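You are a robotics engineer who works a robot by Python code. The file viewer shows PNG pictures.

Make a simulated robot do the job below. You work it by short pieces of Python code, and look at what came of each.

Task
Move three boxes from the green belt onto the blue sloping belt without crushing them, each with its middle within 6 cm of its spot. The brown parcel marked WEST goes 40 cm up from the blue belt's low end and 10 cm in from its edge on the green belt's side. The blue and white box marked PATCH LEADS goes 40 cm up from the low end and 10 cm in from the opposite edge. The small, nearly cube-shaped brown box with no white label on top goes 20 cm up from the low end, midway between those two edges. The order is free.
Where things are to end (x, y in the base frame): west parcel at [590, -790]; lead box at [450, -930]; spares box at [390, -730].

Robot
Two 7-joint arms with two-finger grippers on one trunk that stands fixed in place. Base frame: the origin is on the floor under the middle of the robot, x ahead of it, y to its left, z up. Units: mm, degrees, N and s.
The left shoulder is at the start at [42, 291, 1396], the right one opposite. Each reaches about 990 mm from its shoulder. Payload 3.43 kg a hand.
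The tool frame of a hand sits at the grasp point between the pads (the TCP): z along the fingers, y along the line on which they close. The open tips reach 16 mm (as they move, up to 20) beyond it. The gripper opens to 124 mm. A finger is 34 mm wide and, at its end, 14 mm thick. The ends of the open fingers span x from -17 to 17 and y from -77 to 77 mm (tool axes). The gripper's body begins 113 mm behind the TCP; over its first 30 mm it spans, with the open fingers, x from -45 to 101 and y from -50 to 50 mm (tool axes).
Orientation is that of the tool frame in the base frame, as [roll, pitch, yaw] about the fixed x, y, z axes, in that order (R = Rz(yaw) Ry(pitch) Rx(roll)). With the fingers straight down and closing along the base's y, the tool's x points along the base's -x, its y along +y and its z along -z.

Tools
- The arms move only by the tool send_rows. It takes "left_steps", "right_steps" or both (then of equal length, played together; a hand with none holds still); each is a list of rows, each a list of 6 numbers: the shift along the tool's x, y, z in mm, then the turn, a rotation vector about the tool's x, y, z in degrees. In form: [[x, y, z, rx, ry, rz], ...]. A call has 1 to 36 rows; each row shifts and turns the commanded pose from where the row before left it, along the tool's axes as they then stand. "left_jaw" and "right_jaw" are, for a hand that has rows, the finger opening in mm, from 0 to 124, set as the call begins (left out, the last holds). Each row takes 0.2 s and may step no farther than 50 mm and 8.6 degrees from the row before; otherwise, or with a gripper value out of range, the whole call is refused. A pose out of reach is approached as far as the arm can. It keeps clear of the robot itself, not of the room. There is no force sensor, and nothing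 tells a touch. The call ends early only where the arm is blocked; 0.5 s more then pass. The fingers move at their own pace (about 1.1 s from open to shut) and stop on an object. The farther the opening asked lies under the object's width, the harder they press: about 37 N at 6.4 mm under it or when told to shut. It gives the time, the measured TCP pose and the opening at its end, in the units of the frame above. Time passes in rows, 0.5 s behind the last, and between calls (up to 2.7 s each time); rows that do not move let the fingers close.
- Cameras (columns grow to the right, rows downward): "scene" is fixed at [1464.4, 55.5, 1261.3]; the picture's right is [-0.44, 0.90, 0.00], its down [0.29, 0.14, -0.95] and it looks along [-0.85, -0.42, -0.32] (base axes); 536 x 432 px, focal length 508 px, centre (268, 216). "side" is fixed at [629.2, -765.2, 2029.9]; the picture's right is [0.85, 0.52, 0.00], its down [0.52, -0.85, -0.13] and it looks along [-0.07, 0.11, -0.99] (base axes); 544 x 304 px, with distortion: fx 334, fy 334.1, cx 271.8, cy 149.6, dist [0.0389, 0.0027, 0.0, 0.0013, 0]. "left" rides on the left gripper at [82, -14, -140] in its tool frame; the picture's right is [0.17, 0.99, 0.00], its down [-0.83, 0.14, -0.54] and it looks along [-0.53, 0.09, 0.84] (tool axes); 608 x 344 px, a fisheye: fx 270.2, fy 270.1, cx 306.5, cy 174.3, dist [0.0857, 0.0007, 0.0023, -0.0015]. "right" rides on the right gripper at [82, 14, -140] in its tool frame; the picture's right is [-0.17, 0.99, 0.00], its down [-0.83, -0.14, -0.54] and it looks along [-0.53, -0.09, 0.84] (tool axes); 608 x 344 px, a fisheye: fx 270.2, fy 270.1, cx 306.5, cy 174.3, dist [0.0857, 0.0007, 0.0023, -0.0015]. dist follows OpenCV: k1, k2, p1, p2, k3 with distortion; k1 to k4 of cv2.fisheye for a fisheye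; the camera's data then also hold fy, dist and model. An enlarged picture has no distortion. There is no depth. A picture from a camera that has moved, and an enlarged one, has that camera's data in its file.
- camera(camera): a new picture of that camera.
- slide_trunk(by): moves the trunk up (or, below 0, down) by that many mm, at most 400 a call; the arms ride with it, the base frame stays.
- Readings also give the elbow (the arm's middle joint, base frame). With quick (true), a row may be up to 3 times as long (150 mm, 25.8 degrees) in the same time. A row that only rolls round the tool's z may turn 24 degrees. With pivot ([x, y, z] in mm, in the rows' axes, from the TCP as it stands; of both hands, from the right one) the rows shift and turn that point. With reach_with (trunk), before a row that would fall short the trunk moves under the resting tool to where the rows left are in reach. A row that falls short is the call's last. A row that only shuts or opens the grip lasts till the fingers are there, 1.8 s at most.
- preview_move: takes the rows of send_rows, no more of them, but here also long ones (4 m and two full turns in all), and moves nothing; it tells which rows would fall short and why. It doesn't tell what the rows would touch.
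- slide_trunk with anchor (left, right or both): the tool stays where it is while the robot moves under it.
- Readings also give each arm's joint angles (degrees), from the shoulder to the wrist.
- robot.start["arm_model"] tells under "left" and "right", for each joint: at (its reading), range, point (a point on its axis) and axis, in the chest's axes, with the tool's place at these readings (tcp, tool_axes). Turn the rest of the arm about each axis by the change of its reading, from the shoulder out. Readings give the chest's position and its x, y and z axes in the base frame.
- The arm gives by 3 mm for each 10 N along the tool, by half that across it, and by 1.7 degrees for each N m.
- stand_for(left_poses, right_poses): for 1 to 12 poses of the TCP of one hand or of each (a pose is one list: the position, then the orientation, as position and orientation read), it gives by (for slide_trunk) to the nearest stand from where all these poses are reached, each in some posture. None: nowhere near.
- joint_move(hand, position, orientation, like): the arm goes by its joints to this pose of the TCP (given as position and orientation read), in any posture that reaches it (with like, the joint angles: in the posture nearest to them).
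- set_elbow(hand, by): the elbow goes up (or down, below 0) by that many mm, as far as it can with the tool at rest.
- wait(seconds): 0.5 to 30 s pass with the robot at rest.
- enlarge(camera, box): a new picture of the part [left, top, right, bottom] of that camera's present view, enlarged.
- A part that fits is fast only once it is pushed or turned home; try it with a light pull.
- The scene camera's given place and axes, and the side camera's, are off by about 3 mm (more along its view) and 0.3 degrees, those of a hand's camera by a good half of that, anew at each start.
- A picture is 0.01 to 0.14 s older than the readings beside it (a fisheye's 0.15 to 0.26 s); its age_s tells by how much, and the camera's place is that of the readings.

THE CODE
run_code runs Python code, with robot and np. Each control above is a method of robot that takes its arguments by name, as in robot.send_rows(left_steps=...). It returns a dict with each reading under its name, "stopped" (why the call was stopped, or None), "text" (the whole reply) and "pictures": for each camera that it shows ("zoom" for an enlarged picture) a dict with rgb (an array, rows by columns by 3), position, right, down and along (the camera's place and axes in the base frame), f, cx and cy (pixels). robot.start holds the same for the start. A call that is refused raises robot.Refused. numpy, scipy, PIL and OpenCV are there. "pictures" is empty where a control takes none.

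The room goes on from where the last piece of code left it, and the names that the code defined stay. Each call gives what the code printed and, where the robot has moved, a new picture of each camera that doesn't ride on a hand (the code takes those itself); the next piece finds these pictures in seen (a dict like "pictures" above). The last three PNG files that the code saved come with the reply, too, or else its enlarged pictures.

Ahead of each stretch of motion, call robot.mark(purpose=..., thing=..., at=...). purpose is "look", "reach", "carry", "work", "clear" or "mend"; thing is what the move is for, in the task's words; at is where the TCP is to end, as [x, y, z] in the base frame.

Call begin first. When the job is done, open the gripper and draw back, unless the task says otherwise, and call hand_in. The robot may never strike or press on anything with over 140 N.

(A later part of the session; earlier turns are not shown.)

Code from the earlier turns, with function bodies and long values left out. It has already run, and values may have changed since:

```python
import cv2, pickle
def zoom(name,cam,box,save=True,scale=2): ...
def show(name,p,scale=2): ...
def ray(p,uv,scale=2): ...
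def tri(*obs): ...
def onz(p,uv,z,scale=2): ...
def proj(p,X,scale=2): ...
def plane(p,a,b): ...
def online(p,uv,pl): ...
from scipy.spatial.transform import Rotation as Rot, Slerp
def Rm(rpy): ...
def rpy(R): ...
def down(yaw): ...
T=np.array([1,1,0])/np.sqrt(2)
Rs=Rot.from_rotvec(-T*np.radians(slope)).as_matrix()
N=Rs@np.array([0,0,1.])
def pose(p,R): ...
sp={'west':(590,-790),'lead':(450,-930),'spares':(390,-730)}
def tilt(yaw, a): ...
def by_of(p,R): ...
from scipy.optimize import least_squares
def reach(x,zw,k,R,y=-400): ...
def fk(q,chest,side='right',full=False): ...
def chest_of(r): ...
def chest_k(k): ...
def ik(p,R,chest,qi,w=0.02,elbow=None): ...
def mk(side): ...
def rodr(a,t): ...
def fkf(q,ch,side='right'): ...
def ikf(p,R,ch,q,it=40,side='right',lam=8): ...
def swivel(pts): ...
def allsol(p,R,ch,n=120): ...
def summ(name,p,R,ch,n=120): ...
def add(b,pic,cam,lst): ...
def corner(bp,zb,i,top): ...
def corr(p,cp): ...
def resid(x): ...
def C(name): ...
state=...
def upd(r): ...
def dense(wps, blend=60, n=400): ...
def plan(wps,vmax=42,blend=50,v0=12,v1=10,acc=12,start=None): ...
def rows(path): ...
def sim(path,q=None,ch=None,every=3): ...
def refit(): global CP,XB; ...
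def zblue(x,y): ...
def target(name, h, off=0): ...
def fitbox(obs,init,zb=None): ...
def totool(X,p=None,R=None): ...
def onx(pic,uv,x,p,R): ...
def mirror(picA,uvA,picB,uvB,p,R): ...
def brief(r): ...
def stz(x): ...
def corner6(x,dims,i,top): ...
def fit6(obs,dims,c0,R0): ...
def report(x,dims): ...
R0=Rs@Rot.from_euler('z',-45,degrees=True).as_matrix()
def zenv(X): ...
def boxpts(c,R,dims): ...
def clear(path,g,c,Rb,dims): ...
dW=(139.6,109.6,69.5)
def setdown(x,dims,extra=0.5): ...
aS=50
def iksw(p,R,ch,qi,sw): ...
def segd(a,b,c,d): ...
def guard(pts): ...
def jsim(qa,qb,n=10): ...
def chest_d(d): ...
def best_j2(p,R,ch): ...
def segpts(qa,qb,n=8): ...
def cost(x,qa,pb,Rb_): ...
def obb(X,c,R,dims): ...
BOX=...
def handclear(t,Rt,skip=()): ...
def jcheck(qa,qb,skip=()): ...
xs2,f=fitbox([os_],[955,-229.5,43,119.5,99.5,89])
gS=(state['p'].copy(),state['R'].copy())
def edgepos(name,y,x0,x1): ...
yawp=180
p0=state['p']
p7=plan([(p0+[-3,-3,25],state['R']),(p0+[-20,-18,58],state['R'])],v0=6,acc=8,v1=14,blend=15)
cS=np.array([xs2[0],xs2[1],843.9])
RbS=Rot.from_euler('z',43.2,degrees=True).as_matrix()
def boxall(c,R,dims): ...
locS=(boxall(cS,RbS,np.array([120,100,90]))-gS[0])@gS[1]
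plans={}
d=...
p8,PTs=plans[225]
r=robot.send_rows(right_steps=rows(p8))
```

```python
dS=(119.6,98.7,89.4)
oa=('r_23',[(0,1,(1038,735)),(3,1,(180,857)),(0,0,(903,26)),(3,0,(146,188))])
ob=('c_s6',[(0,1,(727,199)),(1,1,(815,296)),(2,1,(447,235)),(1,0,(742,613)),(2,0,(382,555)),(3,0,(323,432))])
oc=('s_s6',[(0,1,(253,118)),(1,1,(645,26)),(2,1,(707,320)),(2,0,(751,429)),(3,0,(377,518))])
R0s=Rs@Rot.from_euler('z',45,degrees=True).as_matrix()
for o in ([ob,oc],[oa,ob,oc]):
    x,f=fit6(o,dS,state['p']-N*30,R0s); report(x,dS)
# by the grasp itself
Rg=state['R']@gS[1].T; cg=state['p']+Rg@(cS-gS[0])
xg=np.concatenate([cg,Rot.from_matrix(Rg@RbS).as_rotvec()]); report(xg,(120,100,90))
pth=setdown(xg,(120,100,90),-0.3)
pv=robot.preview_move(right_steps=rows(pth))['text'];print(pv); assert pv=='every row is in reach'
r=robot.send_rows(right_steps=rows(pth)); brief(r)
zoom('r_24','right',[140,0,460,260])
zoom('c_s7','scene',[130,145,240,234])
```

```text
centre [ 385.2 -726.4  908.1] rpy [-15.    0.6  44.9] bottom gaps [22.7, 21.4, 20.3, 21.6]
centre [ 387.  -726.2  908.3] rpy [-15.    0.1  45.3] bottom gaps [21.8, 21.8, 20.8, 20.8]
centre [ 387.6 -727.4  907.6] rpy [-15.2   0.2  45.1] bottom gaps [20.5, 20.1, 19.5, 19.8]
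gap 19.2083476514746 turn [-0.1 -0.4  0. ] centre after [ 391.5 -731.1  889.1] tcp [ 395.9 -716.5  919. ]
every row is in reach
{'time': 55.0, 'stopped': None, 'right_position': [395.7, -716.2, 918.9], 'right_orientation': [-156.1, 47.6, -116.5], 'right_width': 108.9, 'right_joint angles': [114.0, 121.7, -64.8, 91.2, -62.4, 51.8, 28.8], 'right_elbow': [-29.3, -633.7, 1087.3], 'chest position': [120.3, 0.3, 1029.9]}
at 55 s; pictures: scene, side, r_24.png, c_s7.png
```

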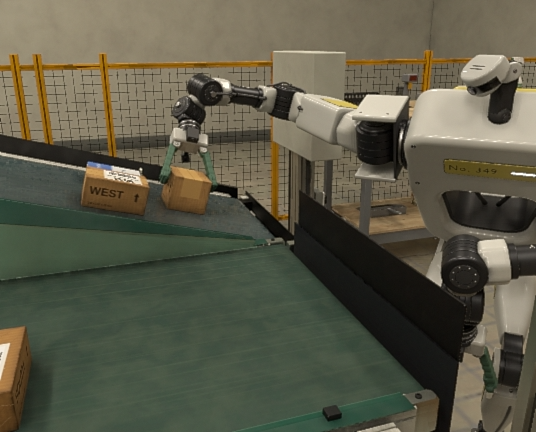

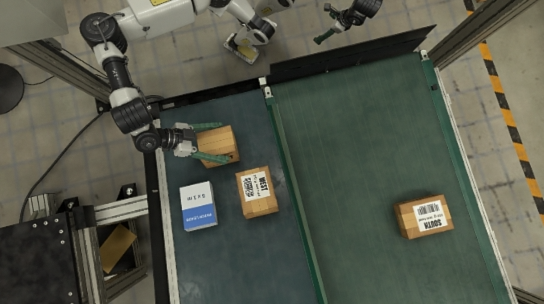

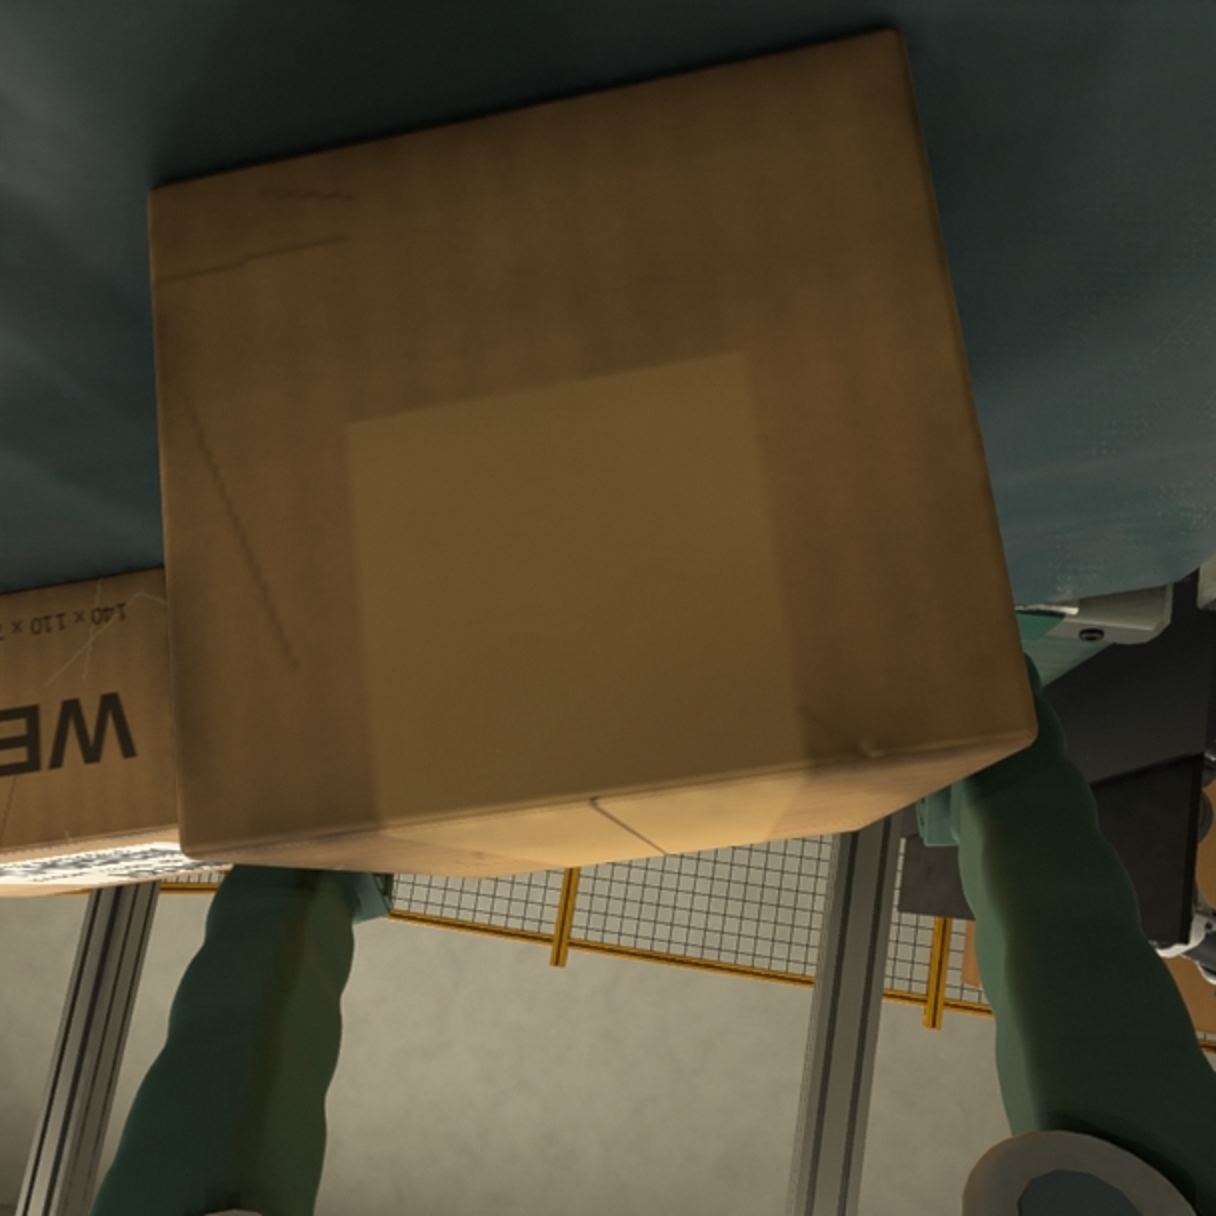

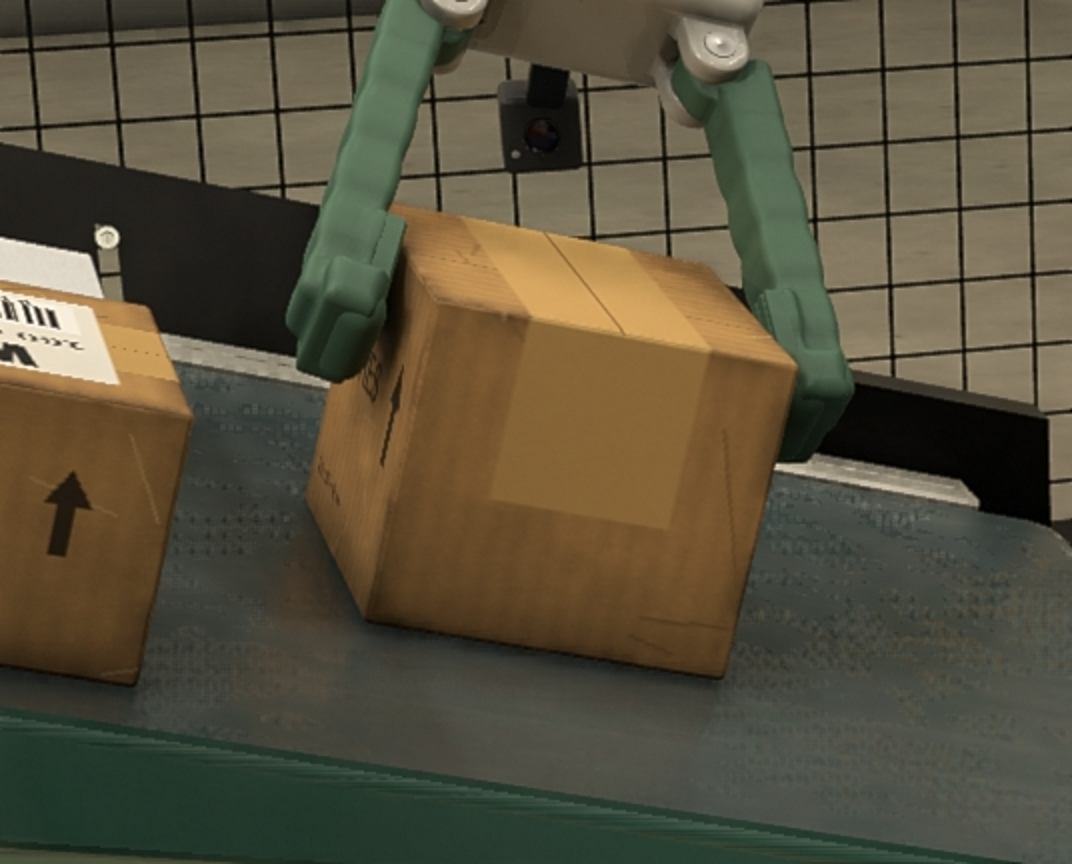

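```python
pp,RR=state['p'],state['R']
up1=pp+N*45-RR[:,2]*20; upS=pp+N*125-RR[:,2]*25+np.array([0,0,15])
pu=plan([(up1,RR),(upS,RR)],v0=8,v1=10,acc=10,blend=25)
pv=robot.preview_move(right_steps=rows(pu))['text'];print(pv,upS); sim(pu); assert pv=='every row is in reach'
robot.mark(purpose='clear',thing='small, nearly cube-shaped brown box (spares box)',at=[float(round(v)) for v in upS])
r=robot.send_rows(right_steps=[[0]*6,[0]*6,[0]*6]+rows(pu),right_jaw=124); upd(r)
zoom('c_f','scene',[70,135,225,245])
zoom('s_f','side',[165,115,295,240])
zoom('c_s8','scene',[130,145,240,234])
```

```text
every row is in reach [ 355.3 -703.  1069.7]
0 [ 396. -716.  919.] [114. 122. -65.  91. -62.  52.  29.] err 0.0 elbow [ -29. -634. 1084.]
3 [ 380. -716.  960.] [109. 124. -58.  90. -66.  56.  28.] err 0.0 elbow [ -34. -626. 1106.]
6 [ 360. -706. 1046.] [ 98. 128. -44.  86. -71.  64.  28.] err 0.0 elbow [ -35. -607. 1158.]
8 [ 355. -703. 1070.] [ 95. 130. -41.  84. -72.  67.  27.] err 0.2 elbow [ -34. -599. 1176.]
time: 58.1
left_position: [454.0, -4.7, 589.9]
left_orientation: [-179.8, -24.6, 179.8]
left_width: 124.0
left_joint angles: [121.3, 0.1, -98.1, 83.0, -83.5, 14.9, 172.7]
left_elbow: [513.9, 260.7, 941.5]
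right_position: [355.9, -702.6, 1070.2]
right_orientation: [-156.1, 47.5, -116.5]
right_width: 123.4
right_joint angles: [93.9, 131.4, -42.2, 85.7, -67.7, 68.0, 30.5]
right_elbow: [-36.1, -594.0, 1180.5]
right joints allow a turn about the tool's z of: [150.0, -290.0]
trunk travel left (down, up): [-172.0, 419.0]
chest position: [120.1, 0.5, 1030.0]
chest axes: [[0.7431, 0.0, -0.6692], [0.0, 1.0, 0.0], [0.6692, 0.0, 0.7431]]
at 58 s; pictures: scene, side, c_f.png, s_f.png, c_s8.png
```

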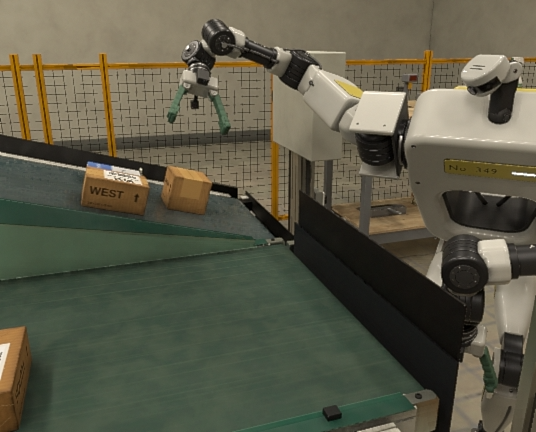

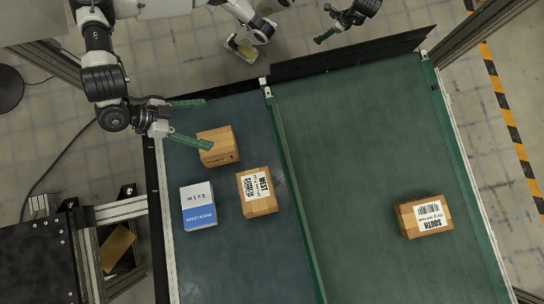

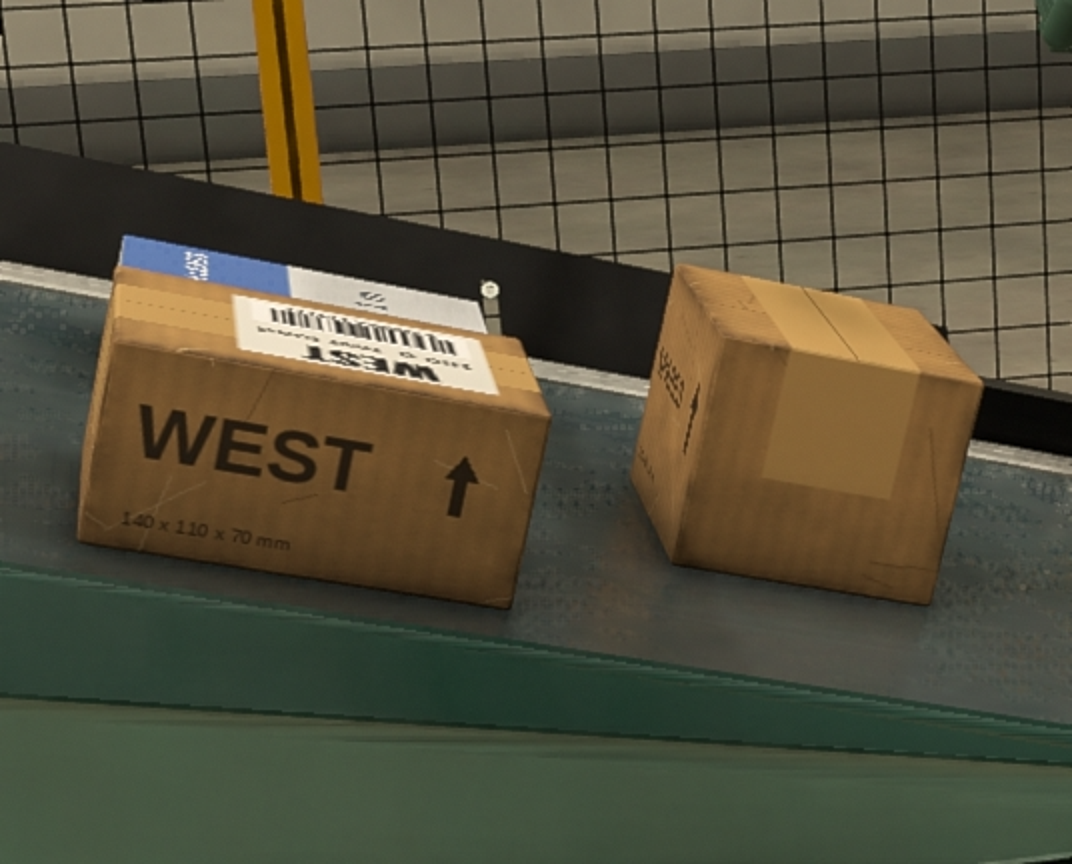

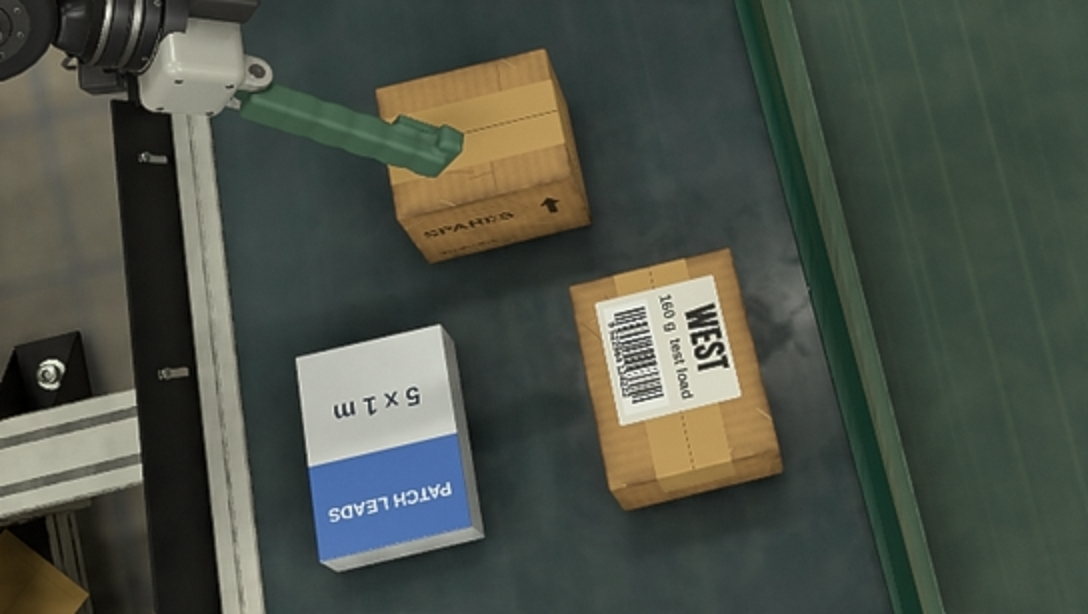

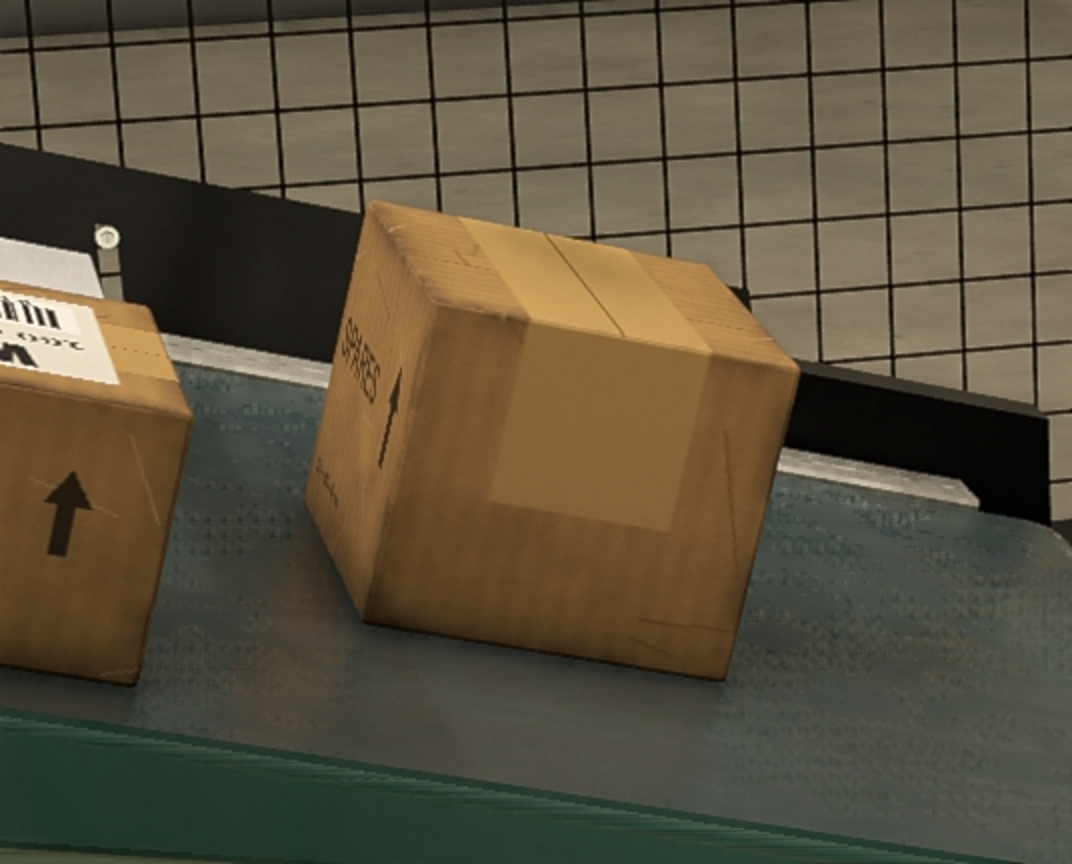

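```python
fin={}
fin['west']=fit6([('s_f',[(0,1,(728,248)),(1,1,(779,453)),(2,1,(609,492)),(3,1,(569,287)),(1,0,(783,473)),(2,0,(625,512))]),
                  ('c_f',[(0,1,(551,414)),(1,1,(108,339)),(2,1,(118,265)),(3,1,(519,338)),(0,0,(511,609)),(1,0,(82,542))])],dW,np.array([590,-790,930.]),R0)
fin['lead']=fit6([('s_f',[(0,1,(441,324)),(1,1,(473,527)),(2,1,(319,562)),(3,1,(295,357)),(1,0,(485,538)),(2,0,(338,572))]),
                  ('c_f',[(2,1,(123,236)),(3,1,(480,301))])],(140,100,39.5),np.array([450,-930,914.]),R0)
obsS=[('s_f',[(0,1,(375,89)),(1,1,(545,48)),(2,1,(572,176)),(3,1,(399,220)),(2,0,(592,225)),(3,0,(430,263))]),
      ('c_s8',[(0,1,(709,264)),(1,1,(801,368)),(2,1,(432,304)),(3,1,(369,200)),(1,0,(726,682)),(2,0,(364,623)),(3,0,(304,497))])]
fin['spares']=fit6(obsS,(119.6,99.6,89.4),np.array([390,-730,890.]),R0s)
for k,(x,f) in fin.items():
    print(k,x[:3],'off by',round(float(np.linalg.norm(x[:2]-sp[k])),1),'tilt to belt',round(float(np.degrees(np.arccos(Rot.from_rotvec(x[3:]).as_matrix()[:,2]@N))),1),'rms px',round(float(np.sqrt(np.mean(f**2))),1))
def f2(v):
    r=[]
    for pic,lst in obsS:
        for i,top,uv in lst: r+=list(proj(C(pic),corner6(v[:6],v[6:],i,top))-np.array(uv))
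    return np.array(r)
print('spares size',least_squares(f2,np.concatenate([fin['spares'][0],[120,100,90]])).x[6:])
a=robot.start['pictures']['side']['rgb'].astype(float)[190:245,388:460].mean(2); b=seen['side']['rgb'].astype(float)[190:245,388:460].mean(2)
print('SOUTH shift px',cv2.phaseCorrelate(a,b))
```

```text
west [ 587.5 -791.   931.1] off by 2.7 tilt to belt 0.4 rms px 1.8
lead [ 445.6 -929.8  914.3] off by 4.4 tilt to belt 0.8 rms px 0.9
spares [ 390.  -729.7  889.7] off by 0.3 tilt to belt 0.5 rms px 1.3
spares size [119.   99.6  88.5]
SOUTH shift px ((-0.029218679492544197, 0.015183516602899516), 0.9937095254252153)
at 58 s; pictures: none, as the robot has not moved
```

Request:
hand_in()

```text
Handed in.
```

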